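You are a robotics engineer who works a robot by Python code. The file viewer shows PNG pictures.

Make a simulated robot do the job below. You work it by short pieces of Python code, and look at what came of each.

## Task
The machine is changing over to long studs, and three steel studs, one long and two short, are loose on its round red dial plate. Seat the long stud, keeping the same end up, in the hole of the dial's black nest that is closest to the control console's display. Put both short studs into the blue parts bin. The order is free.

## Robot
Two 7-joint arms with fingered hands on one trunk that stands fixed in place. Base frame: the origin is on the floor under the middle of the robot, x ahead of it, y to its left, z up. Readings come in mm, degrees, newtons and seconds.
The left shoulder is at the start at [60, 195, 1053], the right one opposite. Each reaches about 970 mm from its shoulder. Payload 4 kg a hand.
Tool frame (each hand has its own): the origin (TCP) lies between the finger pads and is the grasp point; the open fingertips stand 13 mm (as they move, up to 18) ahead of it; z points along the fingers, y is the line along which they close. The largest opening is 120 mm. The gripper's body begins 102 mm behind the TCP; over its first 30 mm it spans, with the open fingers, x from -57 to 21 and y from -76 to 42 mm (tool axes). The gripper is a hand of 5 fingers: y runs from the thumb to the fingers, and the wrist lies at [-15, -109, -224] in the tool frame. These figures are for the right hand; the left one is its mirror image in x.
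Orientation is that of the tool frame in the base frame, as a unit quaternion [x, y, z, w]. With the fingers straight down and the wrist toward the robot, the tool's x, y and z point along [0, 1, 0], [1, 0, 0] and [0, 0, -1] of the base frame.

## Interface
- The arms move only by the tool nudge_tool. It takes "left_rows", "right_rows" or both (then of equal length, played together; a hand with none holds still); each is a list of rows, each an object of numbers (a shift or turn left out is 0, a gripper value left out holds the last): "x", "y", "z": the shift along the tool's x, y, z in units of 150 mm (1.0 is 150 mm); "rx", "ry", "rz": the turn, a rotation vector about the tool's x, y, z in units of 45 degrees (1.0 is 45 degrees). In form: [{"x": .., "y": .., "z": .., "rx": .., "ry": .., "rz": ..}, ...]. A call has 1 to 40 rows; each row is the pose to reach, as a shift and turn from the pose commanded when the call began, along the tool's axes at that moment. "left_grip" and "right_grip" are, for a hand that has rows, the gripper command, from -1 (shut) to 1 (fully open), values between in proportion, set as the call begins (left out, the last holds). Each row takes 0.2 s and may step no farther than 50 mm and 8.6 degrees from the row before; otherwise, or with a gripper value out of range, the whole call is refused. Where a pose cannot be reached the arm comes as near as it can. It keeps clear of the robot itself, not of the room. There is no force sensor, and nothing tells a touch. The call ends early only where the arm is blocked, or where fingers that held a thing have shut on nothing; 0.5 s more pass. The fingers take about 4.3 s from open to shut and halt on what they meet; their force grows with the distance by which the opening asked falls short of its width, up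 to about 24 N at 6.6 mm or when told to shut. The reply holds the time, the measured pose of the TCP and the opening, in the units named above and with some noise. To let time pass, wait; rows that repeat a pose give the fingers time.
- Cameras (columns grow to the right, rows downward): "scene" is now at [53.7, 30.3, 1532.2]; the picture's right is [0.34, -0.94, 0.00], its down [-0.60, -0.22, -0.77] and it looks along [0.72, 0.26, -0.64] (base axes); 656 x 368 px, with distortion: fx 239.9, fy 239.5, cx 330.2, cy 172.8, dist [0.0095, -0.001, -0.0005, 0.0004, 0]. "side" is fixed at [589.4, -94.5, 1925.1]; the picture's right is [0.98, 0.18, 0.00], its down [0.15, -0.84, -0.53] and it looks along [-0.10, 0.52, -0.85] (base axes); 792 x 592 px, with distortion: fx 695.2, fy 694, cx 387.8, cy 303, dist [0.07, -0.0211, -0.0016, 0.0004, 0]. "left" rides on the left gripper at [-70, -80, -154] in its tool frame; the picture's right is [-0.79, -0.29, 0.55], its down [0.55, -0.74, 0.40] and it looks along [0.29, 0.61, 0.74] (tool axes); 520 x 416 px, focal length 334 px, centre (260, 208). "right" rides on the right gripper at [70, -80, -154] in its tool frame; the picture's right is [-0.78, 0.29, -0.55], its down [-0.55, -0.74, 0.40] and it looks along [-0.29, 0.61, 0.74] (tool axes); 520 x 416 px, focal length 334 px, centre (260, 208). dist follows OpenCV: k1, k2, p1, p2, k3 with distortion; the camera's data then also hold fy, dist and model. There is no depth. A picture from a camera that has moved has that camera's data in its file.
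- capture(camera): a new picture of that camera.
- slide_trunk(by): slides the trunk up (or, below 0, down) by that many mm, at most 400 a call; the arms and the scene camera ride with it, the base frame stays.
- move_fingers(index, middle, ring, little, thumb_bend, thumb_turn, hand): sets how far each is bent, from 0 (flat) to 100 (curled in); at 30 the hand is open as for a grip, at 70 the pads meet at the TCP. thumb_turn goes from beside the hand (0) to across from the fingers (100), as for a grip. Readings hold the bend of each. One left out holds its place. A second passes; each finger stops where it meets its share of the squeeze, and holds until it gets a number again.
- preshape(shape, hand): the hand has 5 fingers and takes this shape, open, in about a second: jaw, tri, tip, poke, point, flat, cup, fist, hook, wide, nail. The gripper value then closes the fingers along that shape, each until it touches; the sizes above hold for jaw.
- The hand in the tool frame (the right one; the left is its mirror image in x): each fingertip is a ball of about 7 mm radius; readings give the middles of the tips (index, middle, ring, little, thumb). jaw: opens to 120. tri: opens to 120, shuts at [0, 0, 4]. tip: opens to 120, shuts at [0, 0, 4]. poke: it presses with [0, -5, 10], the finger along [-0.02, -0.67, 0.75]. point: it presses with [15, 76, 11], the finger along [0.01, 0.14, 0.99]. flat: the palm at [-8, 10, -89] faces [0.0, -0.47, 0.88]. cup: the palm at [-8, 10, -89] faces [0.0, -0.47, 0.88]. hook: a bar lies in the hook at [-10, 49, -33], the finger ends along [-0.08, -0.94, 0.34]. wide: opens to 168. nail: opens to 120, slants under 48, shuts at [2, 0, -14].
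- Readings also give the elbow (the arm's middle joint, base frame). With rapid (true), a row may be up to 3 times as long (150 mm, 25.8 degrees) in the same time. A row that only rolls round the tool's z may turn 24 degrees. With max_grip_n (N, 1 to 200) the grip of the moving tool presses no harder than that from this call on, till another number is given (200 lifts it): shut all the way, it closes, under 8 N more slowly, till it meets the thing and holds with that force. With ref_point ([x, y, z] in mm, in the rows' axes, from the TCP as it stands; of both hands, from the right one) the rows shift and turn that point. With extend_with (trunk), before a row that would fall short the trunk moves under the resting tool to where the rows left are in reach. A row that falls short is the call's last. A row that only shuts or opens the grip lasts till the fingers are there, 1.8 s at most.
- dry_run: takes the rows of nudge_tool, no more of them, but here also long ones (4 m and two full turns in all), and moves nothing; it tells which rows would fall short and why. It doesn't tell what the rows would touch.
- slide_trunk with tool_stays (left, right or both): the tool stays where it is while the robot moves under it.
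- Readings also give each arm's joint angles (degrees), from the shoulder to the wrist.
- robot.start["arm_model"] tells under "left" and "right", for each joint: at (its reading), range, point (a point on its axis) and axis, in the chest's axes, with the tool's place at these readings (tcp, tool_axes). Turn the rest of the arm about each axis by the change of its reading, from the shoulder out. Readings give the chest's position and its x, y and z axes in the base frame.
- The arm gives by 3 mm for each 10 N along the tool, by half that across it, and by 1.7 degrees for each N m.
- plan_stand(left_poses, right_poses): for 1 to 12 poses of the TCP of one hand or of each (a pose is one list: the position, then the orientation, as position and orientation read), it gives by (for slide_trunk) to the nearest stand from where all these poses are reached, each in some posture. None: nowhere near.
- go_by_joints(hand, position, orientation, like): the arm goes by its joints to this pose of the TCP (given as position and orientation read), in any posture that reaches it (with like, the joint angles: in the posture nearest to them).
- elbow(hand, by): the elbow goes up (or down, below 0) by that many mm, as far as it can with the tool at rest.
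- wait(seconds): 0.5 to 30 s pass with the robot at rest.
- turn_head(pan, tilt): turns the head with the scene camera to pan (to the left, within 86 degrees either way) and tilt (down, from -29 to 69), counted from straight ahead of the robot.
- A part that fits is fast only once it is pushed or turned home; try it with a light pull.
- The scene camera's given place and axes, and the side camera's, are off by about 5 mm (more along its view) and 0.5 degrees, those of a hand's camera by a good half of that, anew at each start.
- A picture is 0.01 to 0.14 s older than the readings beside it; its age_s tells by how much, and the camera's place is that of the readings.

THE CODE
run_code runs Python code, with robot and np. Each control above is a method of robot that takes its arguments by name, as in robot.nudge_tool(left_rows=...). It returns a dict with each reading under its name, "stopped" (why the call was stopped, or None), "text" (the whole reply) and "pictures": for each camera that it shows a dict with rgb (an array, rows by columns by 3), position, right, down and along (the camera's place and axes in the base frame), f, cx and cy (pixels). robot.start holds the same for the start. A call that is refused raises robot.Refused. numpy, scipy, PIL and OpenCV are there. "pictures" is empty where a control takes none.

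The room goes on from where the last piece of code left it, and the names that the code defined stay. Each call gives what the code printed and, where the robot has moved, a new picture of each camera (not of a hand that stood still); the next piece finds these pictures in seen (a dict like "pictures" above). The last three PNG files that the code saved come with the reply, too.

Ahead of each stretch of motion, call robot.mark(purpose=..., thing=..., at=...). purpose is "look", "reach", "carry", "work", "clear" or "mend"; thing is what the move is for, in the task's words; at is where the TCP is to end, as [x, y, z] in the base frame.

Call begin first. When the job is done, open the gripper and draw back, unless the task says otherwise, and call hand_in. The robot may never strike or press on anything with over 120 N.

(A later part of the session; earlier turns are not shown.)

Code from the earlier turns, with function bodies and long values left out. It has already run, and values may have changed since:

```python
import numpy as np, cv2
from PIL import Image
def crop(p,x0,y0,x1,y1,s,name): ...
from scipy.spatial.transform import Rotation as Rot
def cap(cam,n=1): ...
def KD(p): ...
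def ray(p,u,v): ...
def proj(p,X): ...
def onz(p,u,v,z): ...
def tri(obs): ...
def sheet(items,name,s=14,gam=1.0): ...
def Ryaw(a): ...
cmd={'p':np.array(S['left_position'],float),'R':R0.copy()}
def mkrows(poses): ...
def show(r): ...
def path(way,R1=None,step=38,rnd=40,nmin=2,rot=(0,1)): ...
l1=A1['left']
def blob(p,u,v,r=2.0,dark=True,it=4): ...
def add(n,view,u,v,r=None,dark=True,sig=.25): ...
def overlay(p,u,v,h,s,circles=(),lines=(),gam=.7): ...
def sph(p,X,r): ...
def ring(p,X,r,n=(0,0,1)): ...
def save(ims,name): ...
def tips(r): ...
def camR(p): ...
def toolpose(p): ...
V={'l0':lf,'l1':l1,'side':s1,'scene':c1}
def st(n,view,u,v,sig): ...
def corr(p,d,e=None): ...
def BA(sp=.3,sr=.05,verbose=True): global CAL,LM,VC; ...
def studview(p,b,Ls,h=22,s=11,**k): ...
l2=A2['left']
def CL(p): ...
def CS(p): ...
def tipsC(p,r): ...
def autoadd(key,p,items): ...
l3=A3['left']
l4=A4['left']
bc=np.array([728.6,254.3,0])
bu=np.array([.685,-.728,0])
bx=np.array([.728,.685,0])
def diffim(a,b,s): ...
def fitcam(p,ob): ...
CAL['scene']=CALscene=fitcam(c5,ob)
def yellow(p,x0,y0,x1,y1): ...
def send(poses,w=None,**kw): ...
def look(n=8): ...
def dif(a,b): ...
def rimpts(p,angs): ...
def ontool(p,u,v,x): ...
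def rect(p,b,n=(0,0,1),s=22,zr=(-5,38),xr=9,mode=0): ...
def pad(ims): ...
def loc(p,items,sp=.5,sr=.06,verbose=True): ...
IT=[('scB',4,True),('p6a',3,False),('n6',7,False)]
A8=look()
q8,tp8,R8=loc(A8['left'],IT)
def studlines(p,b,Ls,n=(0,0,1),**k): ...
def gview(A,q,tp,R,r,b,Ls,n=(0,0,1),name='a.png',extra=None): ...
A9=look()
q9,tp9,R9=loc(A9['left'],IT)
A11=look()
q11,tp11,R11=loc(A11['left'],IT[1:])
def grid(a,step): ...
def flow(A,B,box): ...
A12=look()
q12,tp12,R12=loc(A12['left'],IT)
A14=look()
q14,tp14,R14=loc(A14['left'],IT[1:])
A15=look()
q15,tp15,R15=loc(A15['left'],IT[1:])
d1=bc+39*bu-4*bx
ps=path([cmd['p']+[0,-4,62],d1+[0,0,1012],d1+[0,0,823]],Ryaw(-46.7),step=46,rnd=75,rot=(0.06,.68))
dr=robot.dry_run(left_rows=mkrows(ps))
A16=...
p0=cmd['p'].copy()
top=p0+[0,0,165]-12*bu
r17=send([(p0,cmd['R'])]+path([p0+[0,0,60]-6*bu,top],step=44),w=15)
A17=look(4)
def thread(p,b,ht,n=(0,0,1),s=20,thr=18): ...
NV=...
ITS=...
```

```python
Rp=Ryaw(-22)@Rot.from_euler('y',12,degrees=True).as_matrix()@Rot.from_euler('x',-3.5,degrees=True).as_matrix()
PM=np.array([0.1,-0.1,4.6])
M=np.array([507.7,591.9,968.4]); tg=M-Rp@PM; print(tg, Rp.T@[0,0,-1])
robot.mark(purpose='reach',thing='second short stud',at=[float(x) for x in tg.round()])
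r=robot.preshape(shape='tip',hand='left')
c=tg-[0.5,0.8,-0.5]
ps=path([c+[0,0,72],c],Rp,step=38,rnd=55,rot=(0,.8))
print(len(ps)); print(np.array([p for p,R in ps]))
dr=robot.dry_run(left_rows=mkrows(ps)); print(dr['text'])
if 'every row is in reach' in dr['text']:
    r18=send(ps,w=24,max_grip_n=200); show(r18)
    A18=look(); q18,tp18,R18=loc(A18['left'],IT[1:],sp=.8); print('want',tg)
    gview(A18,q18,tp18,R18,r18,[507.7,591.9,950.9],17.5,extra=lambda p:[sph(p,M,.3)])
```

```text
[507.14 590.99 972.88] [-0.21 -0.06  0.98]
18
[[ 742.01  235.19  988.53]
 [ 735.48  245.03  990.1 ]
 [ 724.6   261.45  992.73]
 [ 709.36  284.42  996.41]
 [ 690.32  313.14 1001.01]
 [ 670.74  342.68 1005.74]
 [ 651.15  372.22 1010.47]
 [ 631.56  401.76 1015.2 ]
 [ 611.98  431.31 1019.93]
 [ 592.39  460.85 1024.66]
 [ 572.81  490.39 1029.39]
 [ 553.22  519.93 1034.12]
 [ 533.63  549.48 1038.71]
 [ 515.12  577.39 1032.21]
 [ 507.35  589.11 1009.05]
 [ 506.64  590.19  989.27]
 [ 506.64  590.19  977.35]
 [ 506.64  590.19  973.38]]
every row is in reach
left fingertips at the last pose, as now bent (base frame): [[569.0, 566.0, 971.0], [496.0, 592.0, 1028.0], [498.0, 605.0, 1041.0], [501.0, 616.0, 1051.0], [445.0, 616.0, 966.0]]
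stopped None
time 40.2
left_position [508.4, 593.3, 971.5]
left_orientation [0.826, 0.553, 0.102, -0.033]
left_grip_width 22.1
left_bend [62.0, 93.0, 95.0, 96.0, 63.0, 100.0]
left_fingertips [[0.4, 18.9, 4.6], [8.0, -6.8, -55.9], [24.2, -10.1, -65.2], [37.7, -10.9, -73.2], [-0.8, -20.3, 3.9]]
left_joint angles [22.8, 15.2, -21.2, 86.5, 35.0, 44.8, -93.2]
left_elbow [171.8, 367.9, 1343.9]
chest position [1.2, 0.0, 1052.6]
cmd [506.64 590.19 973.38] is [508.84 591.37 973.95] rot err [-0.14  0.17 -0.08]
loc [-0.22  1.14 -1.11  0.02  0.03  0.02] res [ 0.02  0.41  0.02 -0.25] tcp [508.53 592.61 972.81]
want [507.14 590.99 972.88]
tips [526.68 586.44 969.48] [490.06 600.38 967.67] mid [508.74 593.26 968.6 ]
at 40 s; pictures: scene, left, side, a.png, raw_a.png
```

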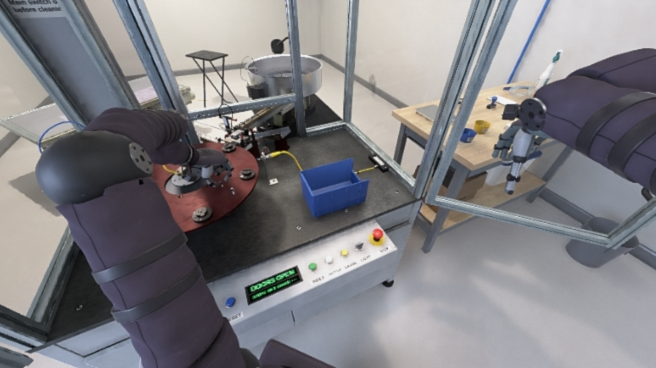

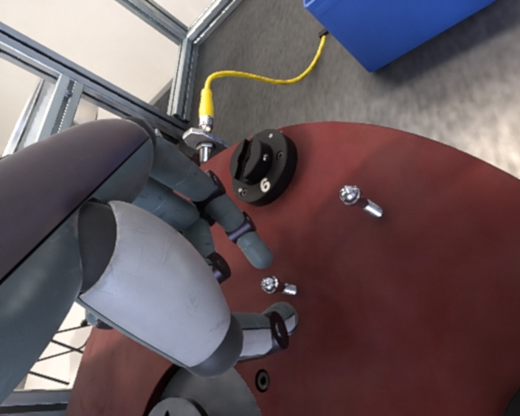

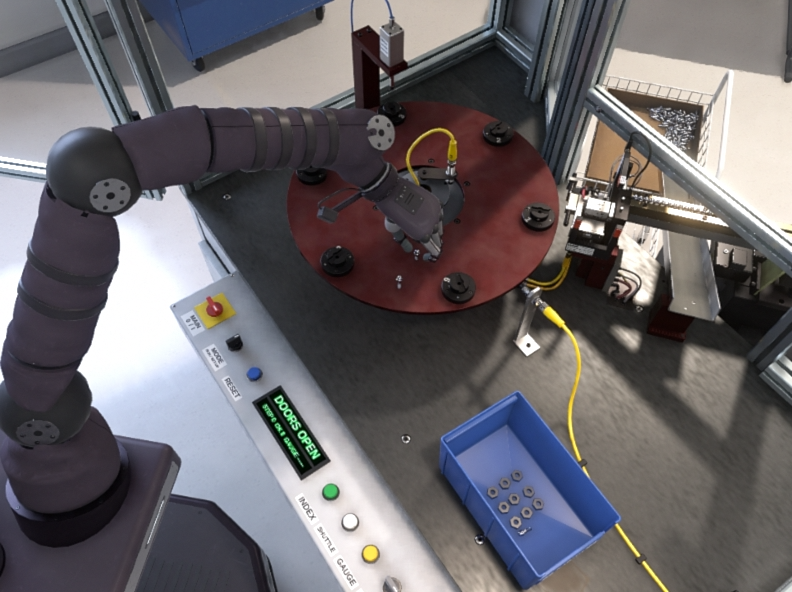

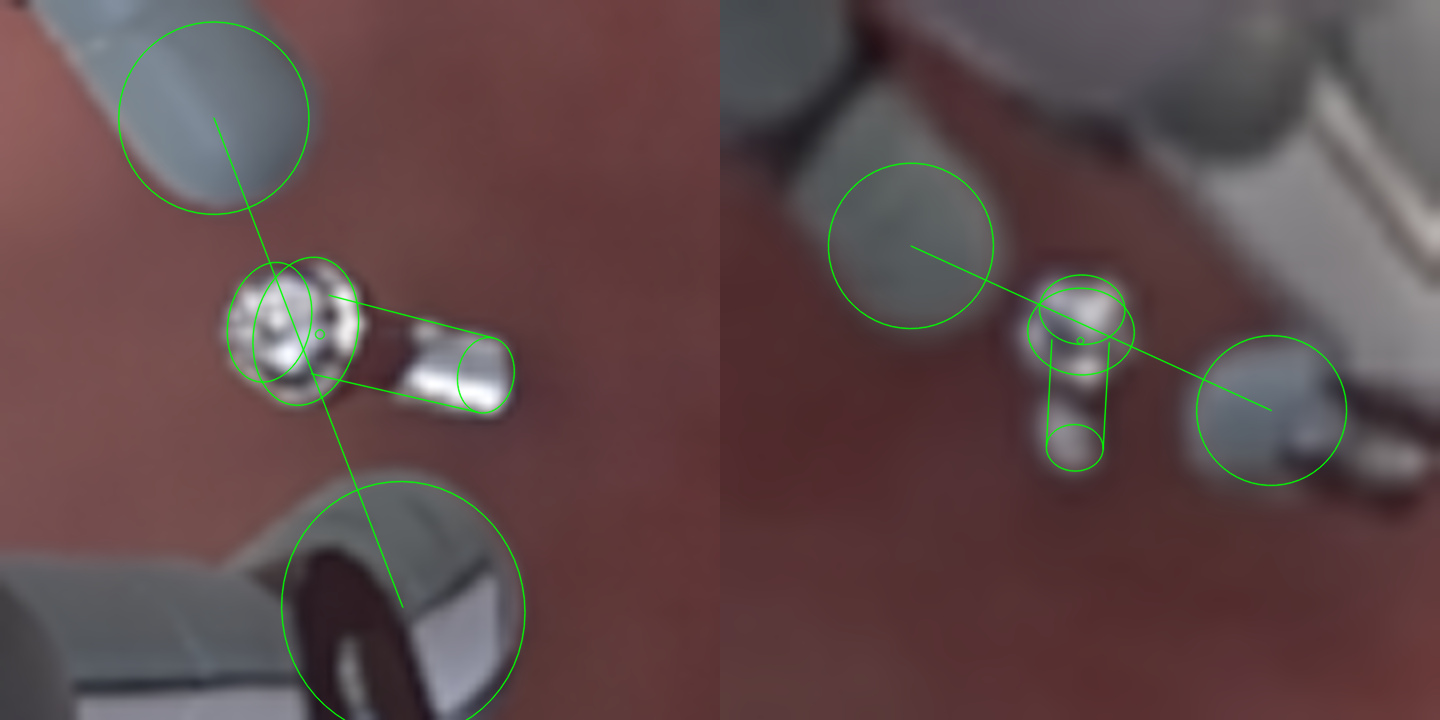

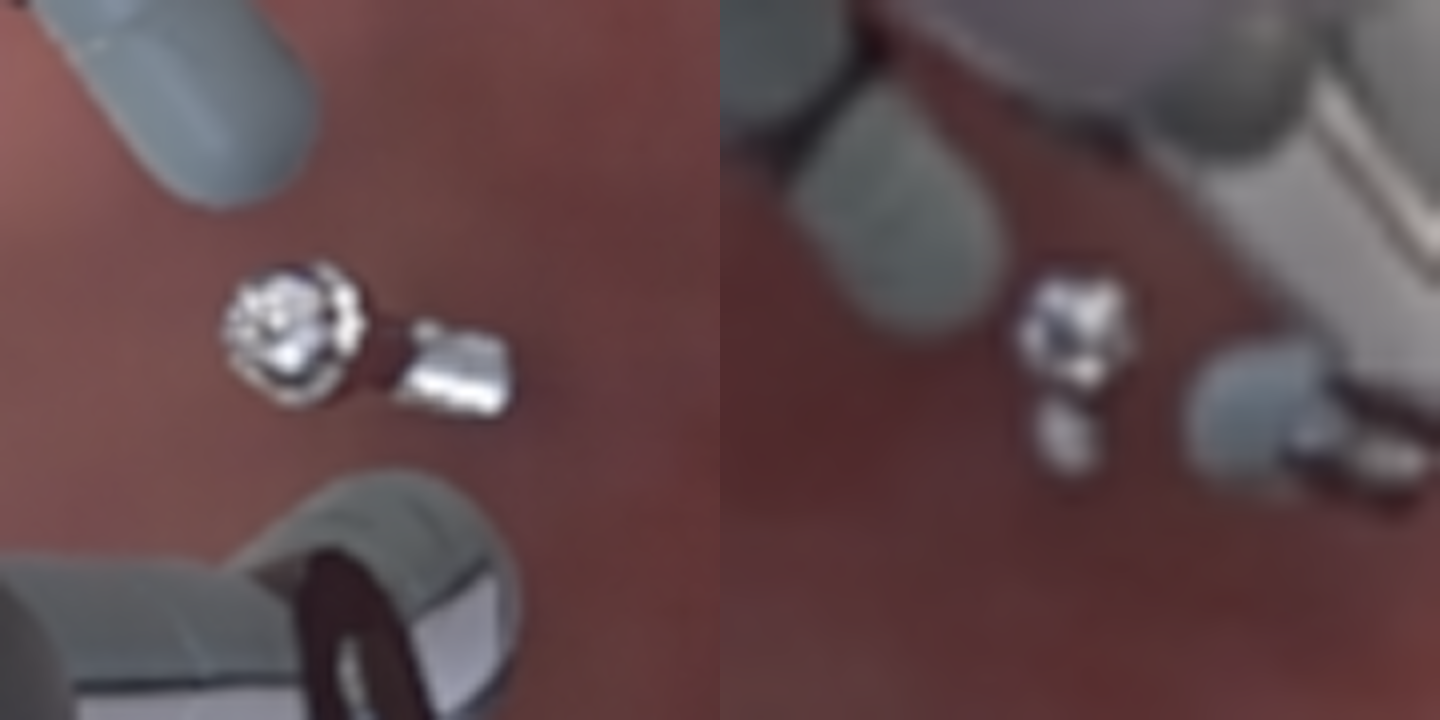

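```python
p=cmd['p']+[-1.05,-1.25,0]
r19=send([(p,cmd['R'])]*2,w=13); show(r19)
IT2=[('scB',4.5,True),('p6a',3,False),('n6',7,False)]
A19=look(); q19,tp19,R19=loc(A19['left'],IT2,sp=.8); print('want',tg)
gview(A19,q19,tp19,R19,r19,[507.7,591.9,950.9],17.5,extra=lambda p:[sph(p,M,.3)])
```

```text
stopped None
time 41.2
left_position [507.3, 590.8, 972.4]
left_orientation [0.826, 0.553, 0.102, -0.033]
left_grip_width 13.5
left_bend [70.0, 96.0, 98.0, 98.0, 66.0, 100.0]
left_fingertips [[-1.3, 8.0, 1.6], [7.8, -8.0, -61.0], [23.3, -10.2, -70.6], [37.6, -10.6, -76.8], [-0.3, -8.7, 0.7]]
left_joint angles [22.6, 14.8, -21.2, 87.1, 34.8, 44.5, -93.1]
left_elbow [173.5, 363.6, 1342.0]
chest position [1.2, -0.1, 1052.6]
cmd [505.59 588.94 973.38] is [508.1  589.57 972.13] rot err [-0.17  0.22 -0.04]
loc [-0.86  0.7   1.16  0.04  0.01 -0.  ] res [-0.27  0.24  0.02  0.29  0.23 -0.5 ] tcp [507.22 590.36 973.31]
want [507.14 590.99 972.88]
tips [514.32 586.36 971.93] [499.19 593.56 972.07] mid [507.13 589.8  972.02]
at 41 s; pictures: scene, left, side, a.png, raw_a.png
```

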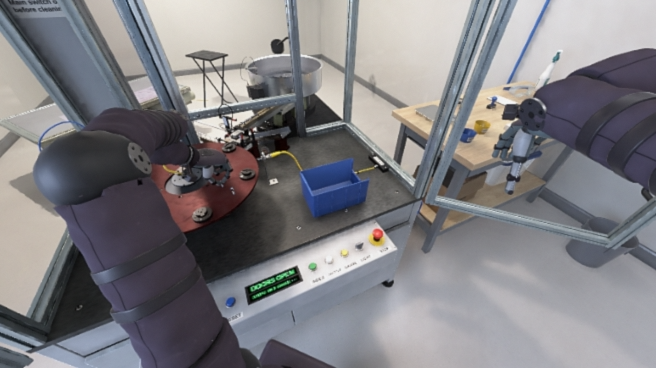

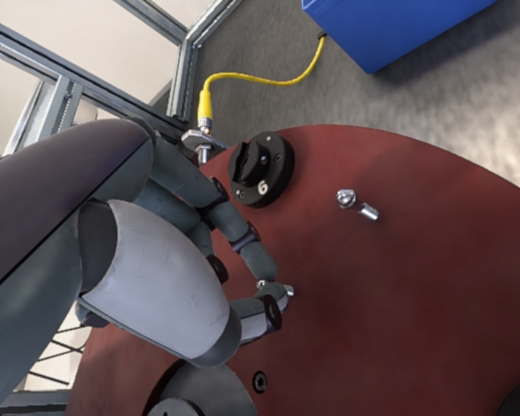

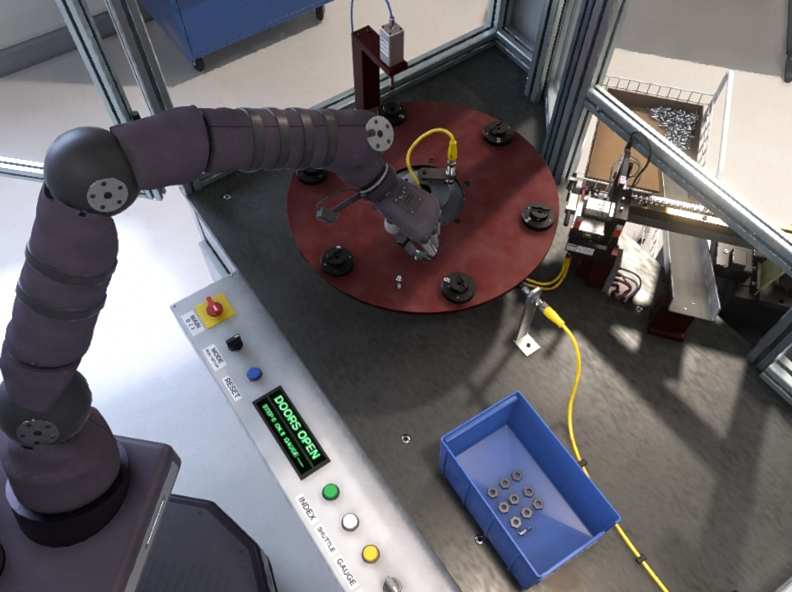

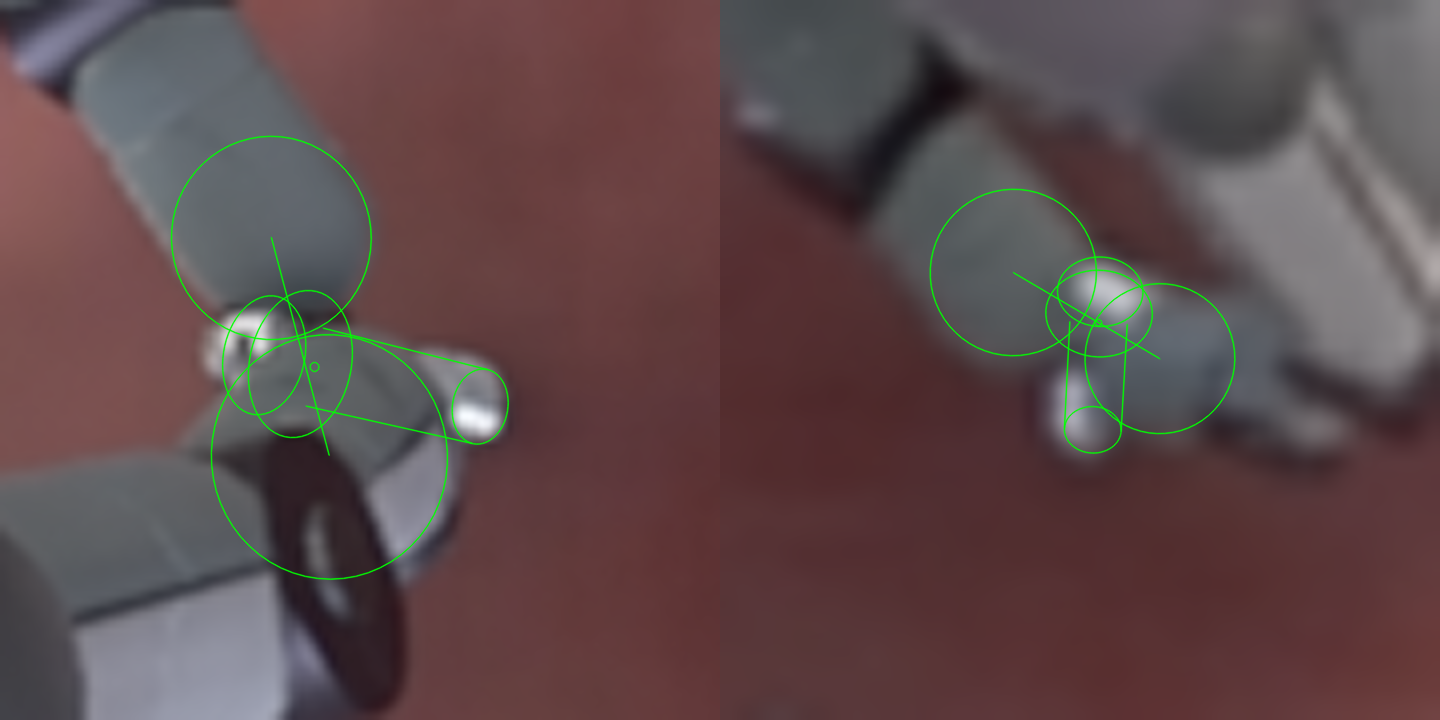

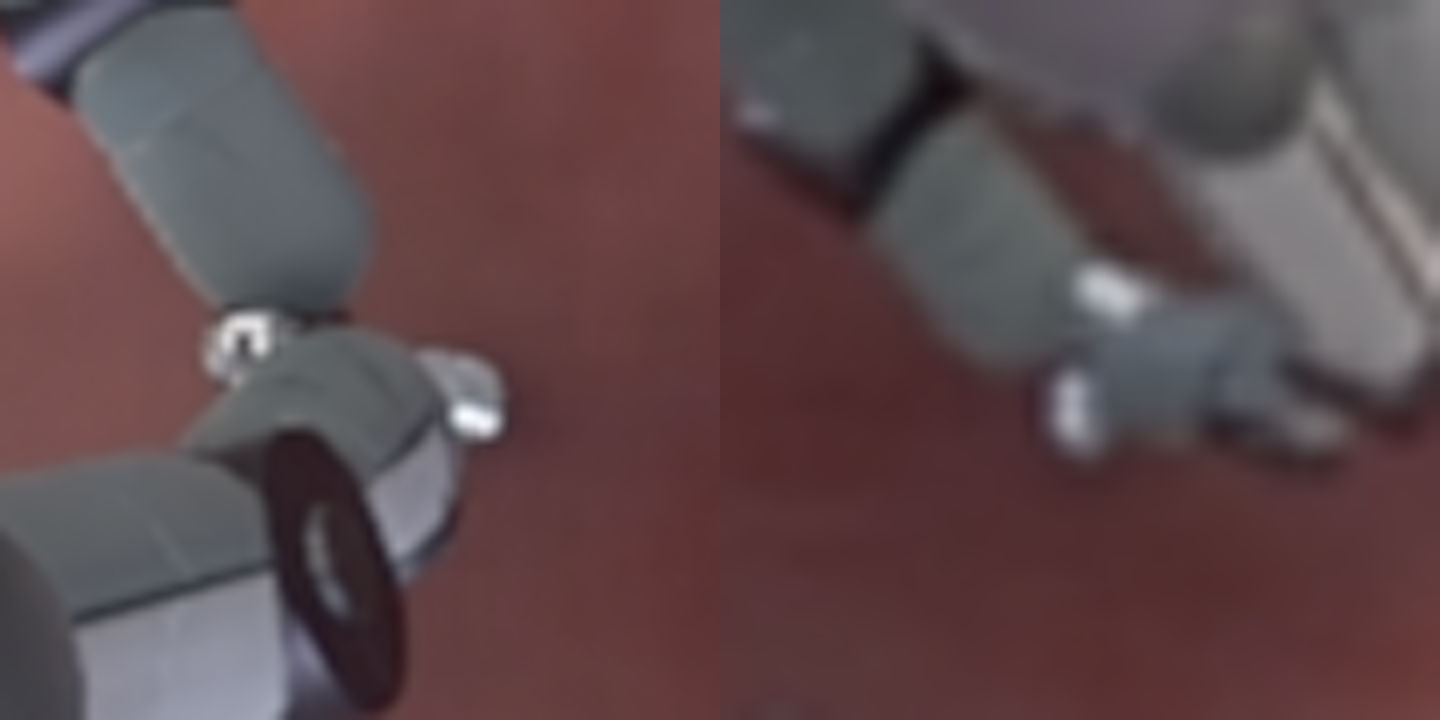

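```python
A20=look(12); q20=dict(q19); q20['rgbf']=A20['left']['rgbf']
b=np.array([507.7,591.9,950.9])
ex=np.array([.375,.927,0])
def ov3(A,q,n,b):
    out=[];raw=[]
    for p,h,s in [(q,30,10),(CS(A['side']),12,25),(corr(A['scene'],CALscene),12,25)]:
        u,v=proj(p,np.array([507.7,591.9,965]))[0]
        out.append(overlay(p,u,v,h,s,lines=[sph(p,b+n*19.7,3.8),ring(p,b,2.7,n)])); raw.append(overlay(p,u,v,h,s))
    return np.hstack(out),np.hstack(raw)
z=np.array([0,0,1.])
a0,_=ov3(A18,q18,z,b); a1,raw=ov3(A20,q20,z,b)
Image.fromarray(np.vstack([a0,a1])).save('a.png')
n=z*np.cos(np.radians(8))+ex*np.sin(np.radians(8))
a2,raw=ov3(A20,q20,n,b+[0,0,.35]); Image.fromarray(np.vstack([a2,raw])).save('b.png')
print(np.abs(A20['left']['rgbf']-A19['left']['rgbf'])[270:300,250:300].max())
```

```text
cmd [505.59 588.94 973.38] is [508.1  589.57 972.13] rot err [-0.17  0.22 -0.04]
3.583333333333343
at 41 s; pictures: a.png, b.png
```

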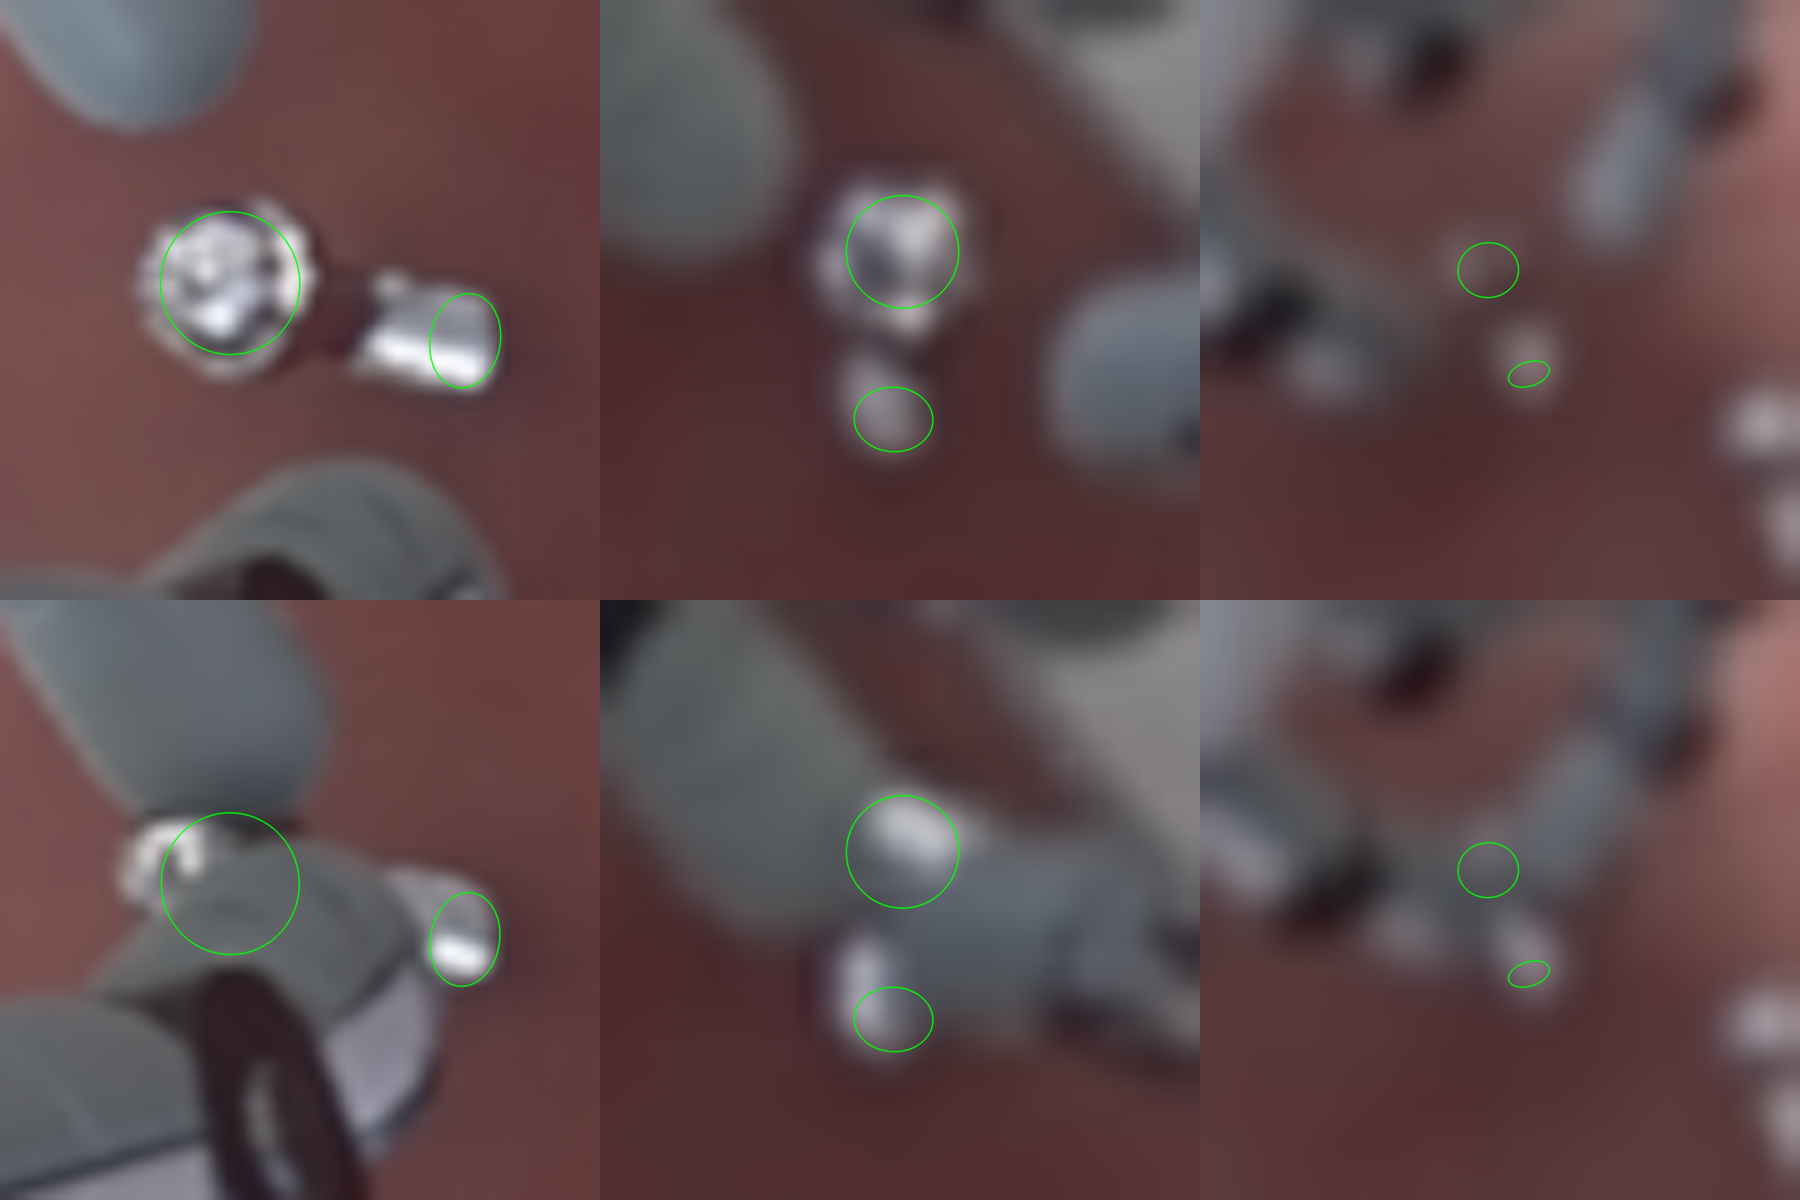

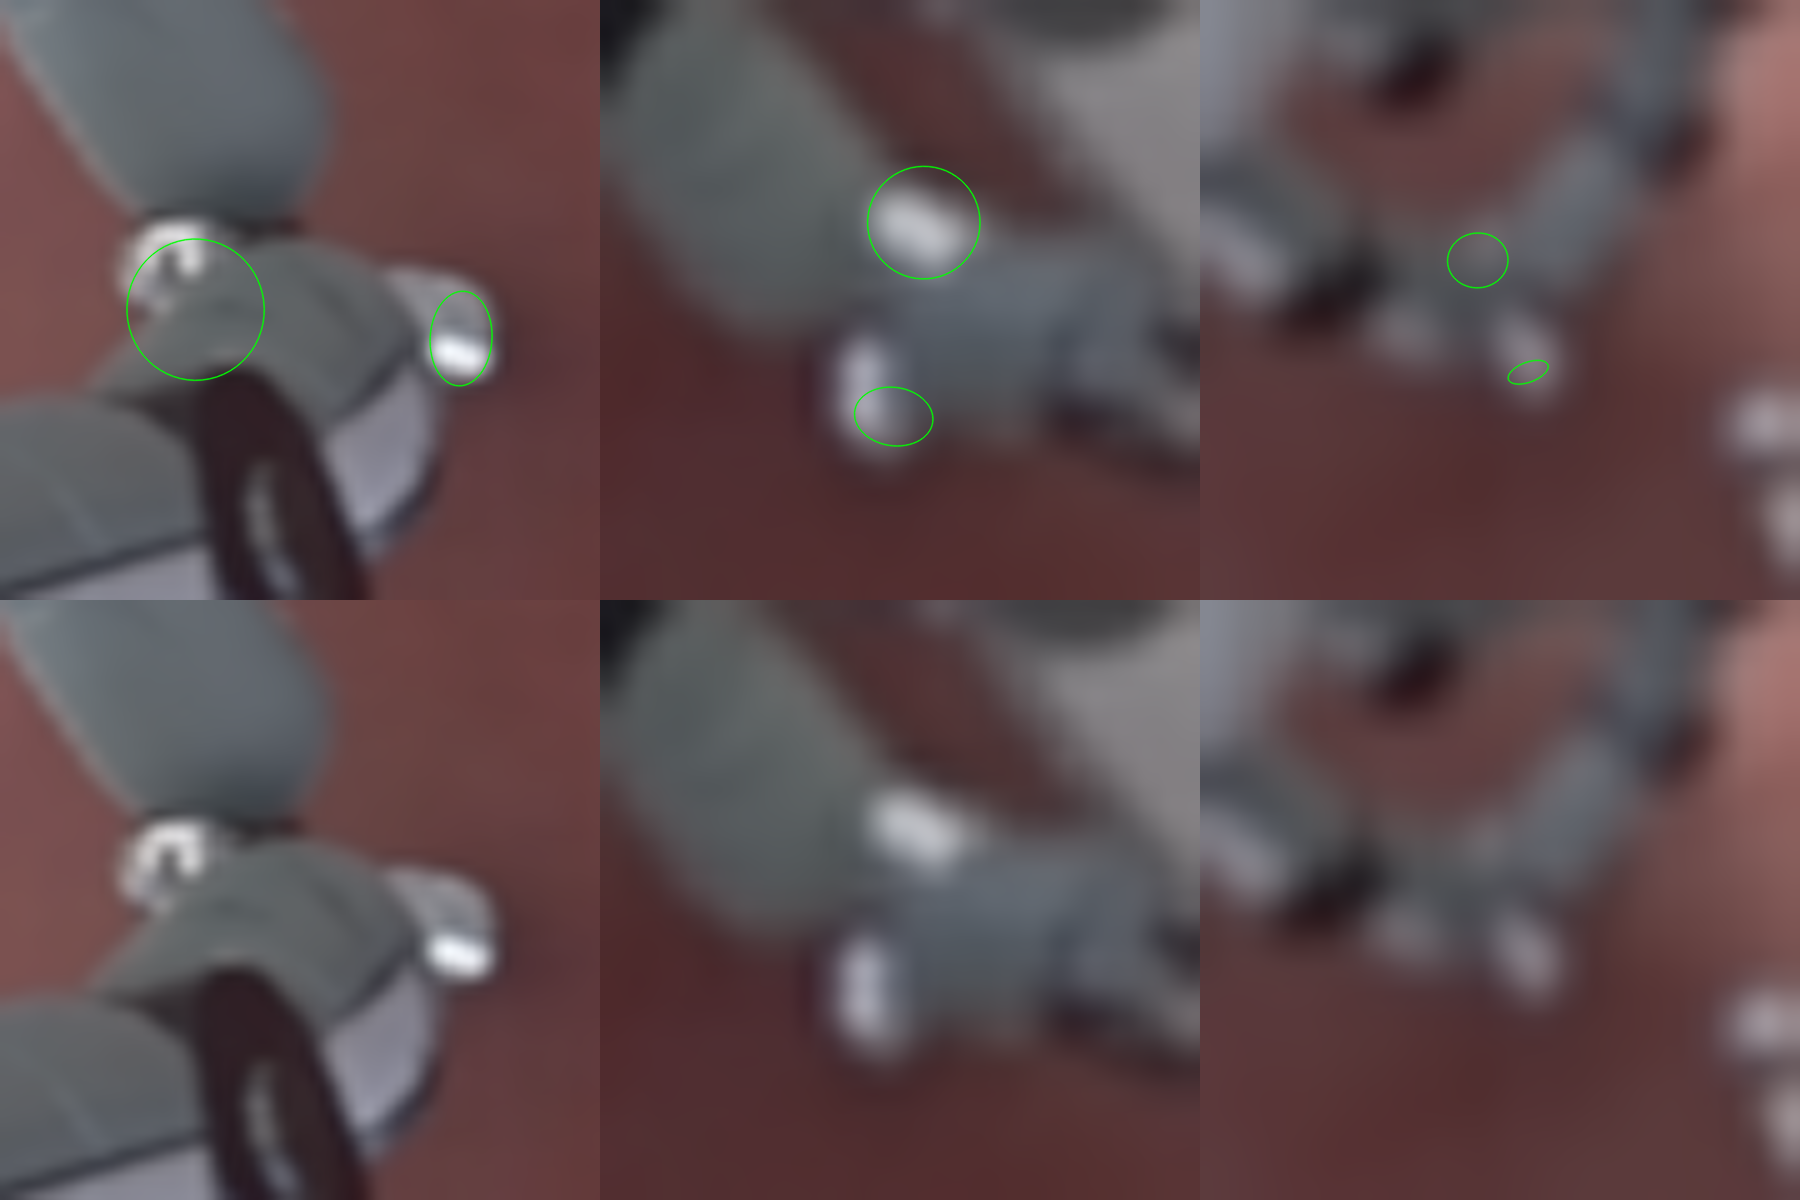

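```python
robot.mark(purpose='mend',thing='second short stud',at=[float(x) for x in tg.round()])
p0=cmd['p'].copy(); p=p0+[0.15,0.8,-0.4]
r21=send([(p0,cmd['R']),(p,cmd['R'])],w=19,max_grip_n=2); show(r21)
A21=look(); q21,tp21,R21=loc(A21['left'],IT2,sp=.8); print('want',tg, thread(q21,b,9.8))
gview(A21,q21,tp21,R21,r21,b,17.5,extra=lambda p:[sph(p,M,.3)])
```

```text
stopped None
time 42.6
left_position [506.4, 591.0, 972.3]
left_orientation [0.826, 0.553, 0.102, -0.033]
left_grip_width 19.4
left_bend [63.0, 93.0, 95.0, 96.0, 64.0, 100.0]
left_fingertips [[0.1, 17.0, 5.3], [9.3, -6.4, -55.0], [23.8, -10.0, -65.7], [37.6, -11.5, -72.9], [0.0, -18.1, 3.8]]
left_joint angles [22.8, 15.0, -21.2, 86.9, 35.0, 44.6, -93.3]
left_elbow [171.1, 367.1, 1340.4]
chest position [1.2, 0.0, 1052.6]
cmd [505.74 589.74 972.98] is [506.94 592.17 972.01] rot err [-0.1   0.21 -0.17]
loc [-0.09 -0.2   0.81 -0.01 -0.02  0.02] res [ 0.08  0.16 -0.38  0.32  0.22 -0.53] tcp [506.88 591.99 972.84]
want [507.14 590.99 972.88] (array([279.01, 298.22]), array([-6.7 ,  2.63,  0.6 ,  9.8 ]))
tips [523.25 586.38 968.66] [490.73 599.65 968.09] mid [507.36 592.86 968.4 ]
at 43 s; pictures: scene, left, side, a.png, raw_a.png
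```

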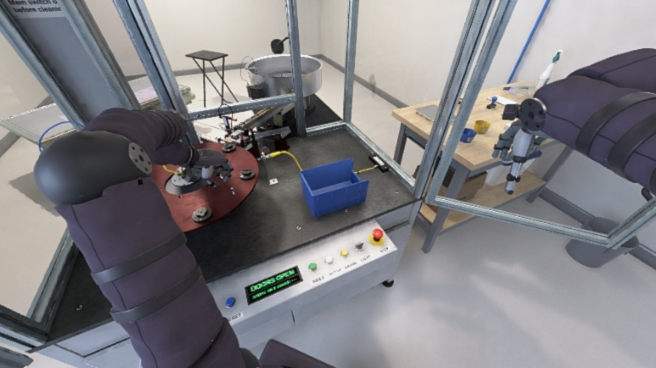

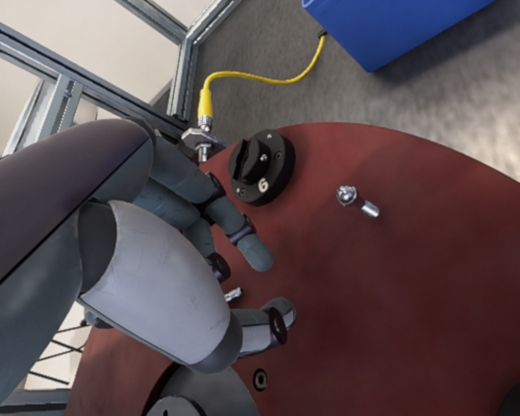

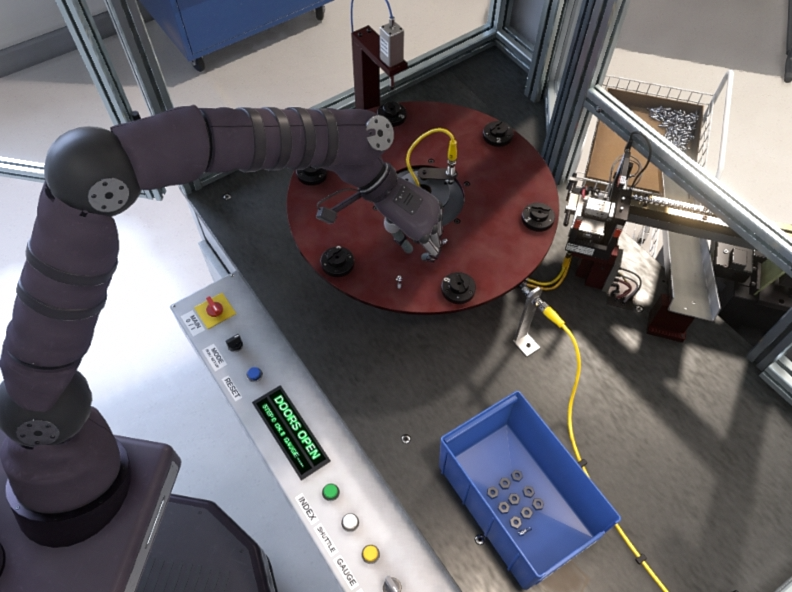

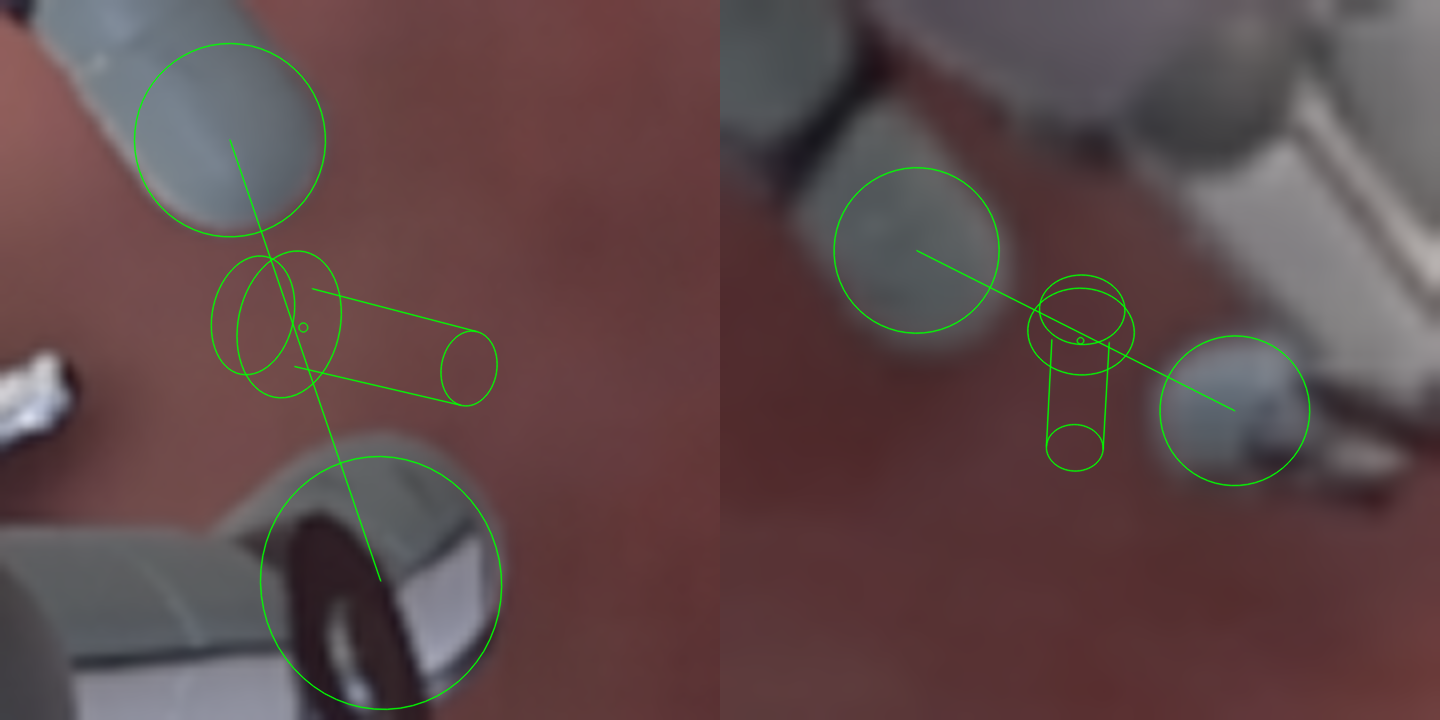

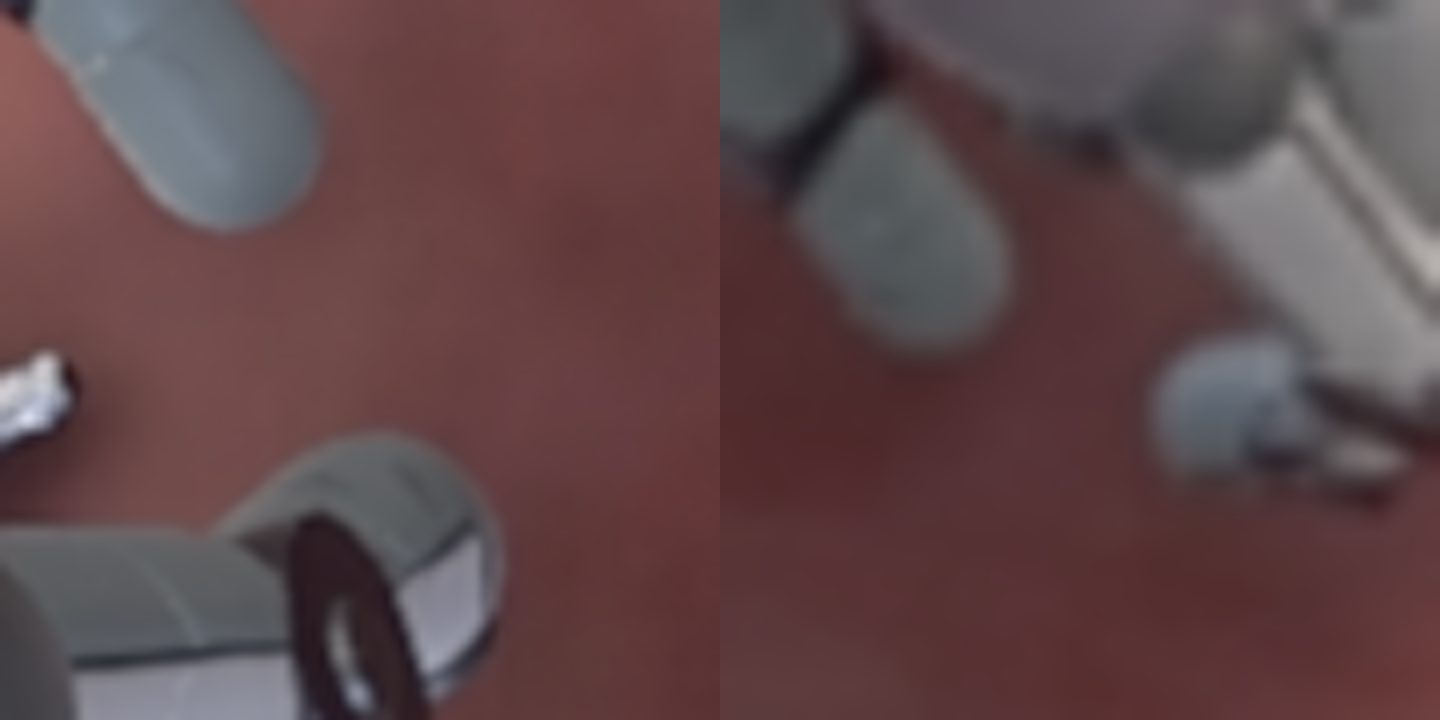

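```python
A22=look(10); q22=dict(q21); q22['rgbf']=A22['left']['rgbf']; qc=corr(A22['scene'],CALscene)
print(np.abs(A22['left']['rgbf']-A21['left']['rgbf'])[280:310,220:250].max())
save([overlay(q22,235,292,25,12),overlay(qc,215,178,20,15),overlay(dif(A22['scene'],A20['scene']),215,178,20,15)],'a.png')
print(onz(q22,240,291.7,953.6),onz(q22,226,298,954.5))
```

```text
cmd [505.74 589.74 972.98] is [506.94 592.17 972.01] rot err [-0.1   0.21 -0.17]
3.8000000000000114
[541.05 619.2  953.6 ] [548.8  630.48 954.5 ]
at 43 s; pictures: a.png
```

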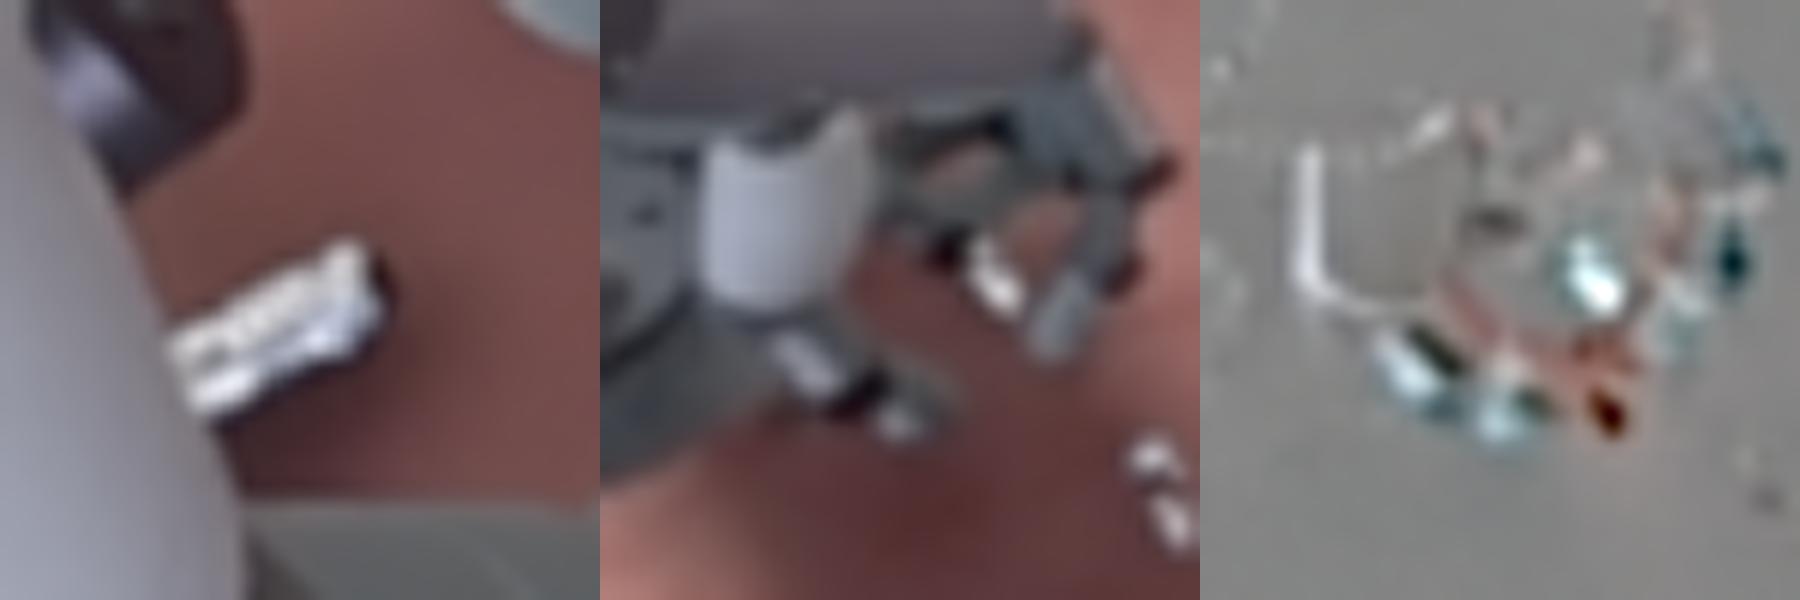

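```python
robot.mark(purpose='mend',thing='second short stud, tipped over on the dial',at=[548,629,945])
r23=send(path([cmd['p']+[5,5,26],[545,630,1000]],Ryaw(-35),step=20,rnd=20),w=60,max_grip_n=200)
r23=robot.preshape(shape='nail',hand='left'); show(r23)
A23=look(); q23,tp23,R23=loc(A23['left'],IT2,sp=.8)
c0=np.array([547,628,954.])
save([overlay(p,*proj(p,c0)[0].round(),h,s) for p,h,s in [(q23,25,12),(CS(A23['side']),12,25),(corr(A23['scene'],CALscene),12,25)]],'a.png')
print([proj(p,c0)[0].round() for p in (q23,CS(A23['side']))])
```

```text
stopped None
time 45.0
left_position [546.7, 629.2, 998.8]
left_orientation [0.887, 0.462, -0.001, -0.002]
left_grip_width 119.7
left_bend [30.0, 93.0, 95.0, 96.0, 33.0, 97.0]
left_fingertips [[-0.3, 67.5, 5.2], [9.3, -6.4, -55.0], [23.8, -10.0, -65.7], [37.6, -11.5, -72.9], [0.7, -66.4, 1.8]]
left_joint angles [32.8, 36.5, -16.2, 44.2, 32.2, 80.8, -84.2]
left_elbow [256.1, 411.7, 1249.4]
chest position [1.5, 0.2, 1052.6]
cmd [ 545.  630. 1000.] is [546.6  629.46 999.03] rot err [0.08 0.29 0.16]
loc [-0.1   0.4   1.16  0.   -0.01  0.04] res [ 0.3   0.15  0.5   0.37 -0.91 -0.54] tcp [ 546.51  629.93 1000.2 ]
[array([305., 297.]), array([443., 244.])]
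at 51 s; pictures: scene, left, side, a.png
```

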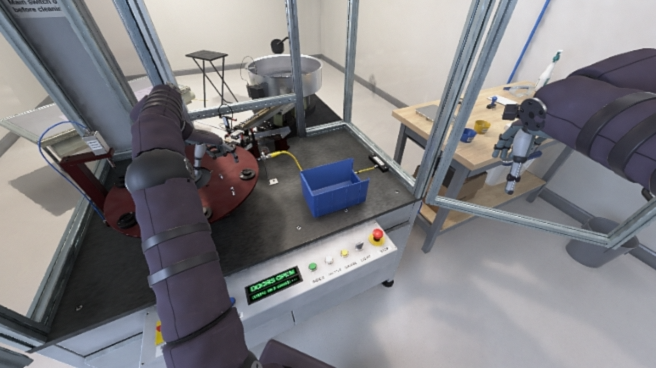

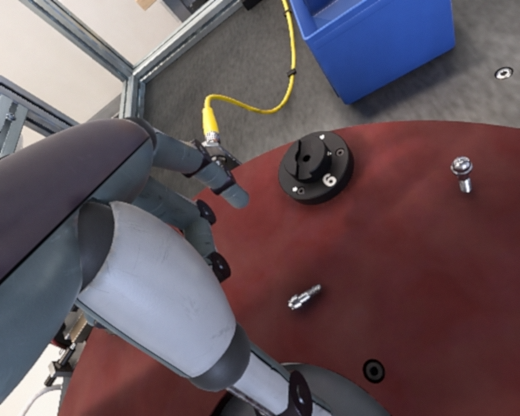

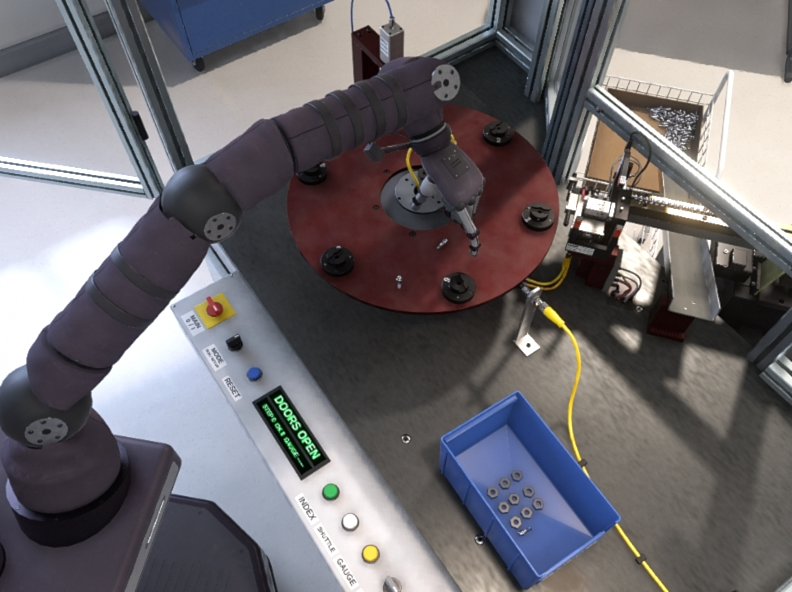

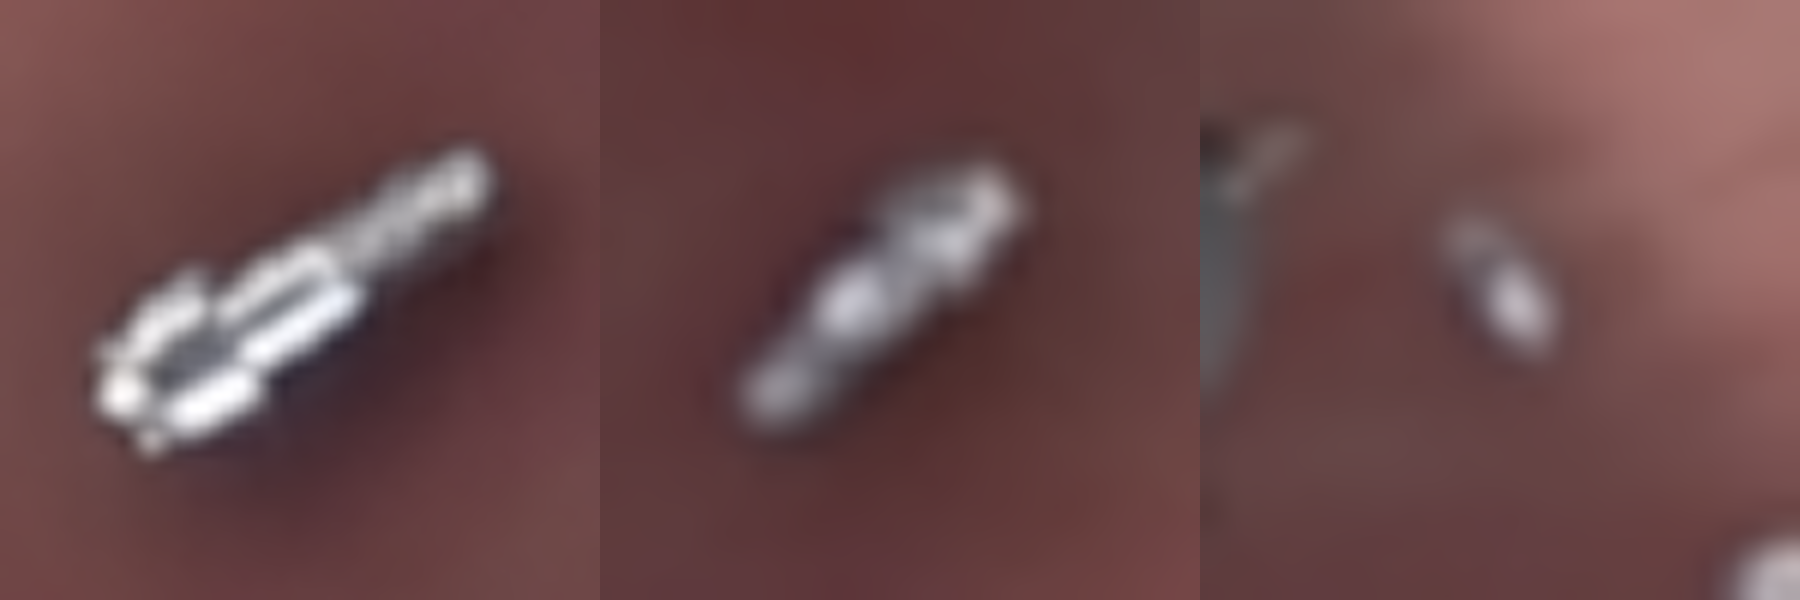

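```python
A24=look(); q24=dict(q23); q24['rgbf']=A24['left']['rgbf']
print(np.abs(A24['left']['rgbf']-A23['left']['rgbf'])[280:315,285:325].max())
Tt=onz(q24,319.0,288.2,953.4); Cc=onz(q24,293.75,303.25,955.2); n2=(Cc-Tt); print(Tt,Cc,np.linalg.norm(n2)); n2/=np.linalg.norm(n2); print(n2,np.degrees(np.arctan2(n2[0],n2[1])))
def studlines(p,b,Ls,n=(0,0,1),**k):
    n=np.array(n,float); n/=np.linalg.norm(n); b=np.array(b,float); rs=2.65
    d=b-p['position']; s=np.cross(d,n); s/=np.linalg.norm(s)
    return [ring(p,b,rs,n),ring(p,b+n*Ls,4.6,n),ring(p,b+n*(Ls+2.7),4.6,n),sph(p,b+n*(Ls+3.3),3.8)]+[proj(p,[b+k*s*rs,b+k*s*rs+n*Ls]) for k in(-1,1)]
save([overlay(p,*proj(p,c0)[0].round(),h,s,lines=studlines(p,Tt,16.3,n=n2)) for p,h,s in [(q24,25,12),(CS(A24['side']),12,25),(q22,25,12)]],'a.png')
```

```text
cmd [ 545.  630. 1000.] is [546.6  629.46 999.04] rot err [0.08 0.29 0.16]
7.875
[541.04 618.92 953.4 ] [551.29 635.28 955.2 ] 19.396513009983156
[0.53 0.84 0.09] 32.07999424286178
at 59 s; pictures: a.png
```

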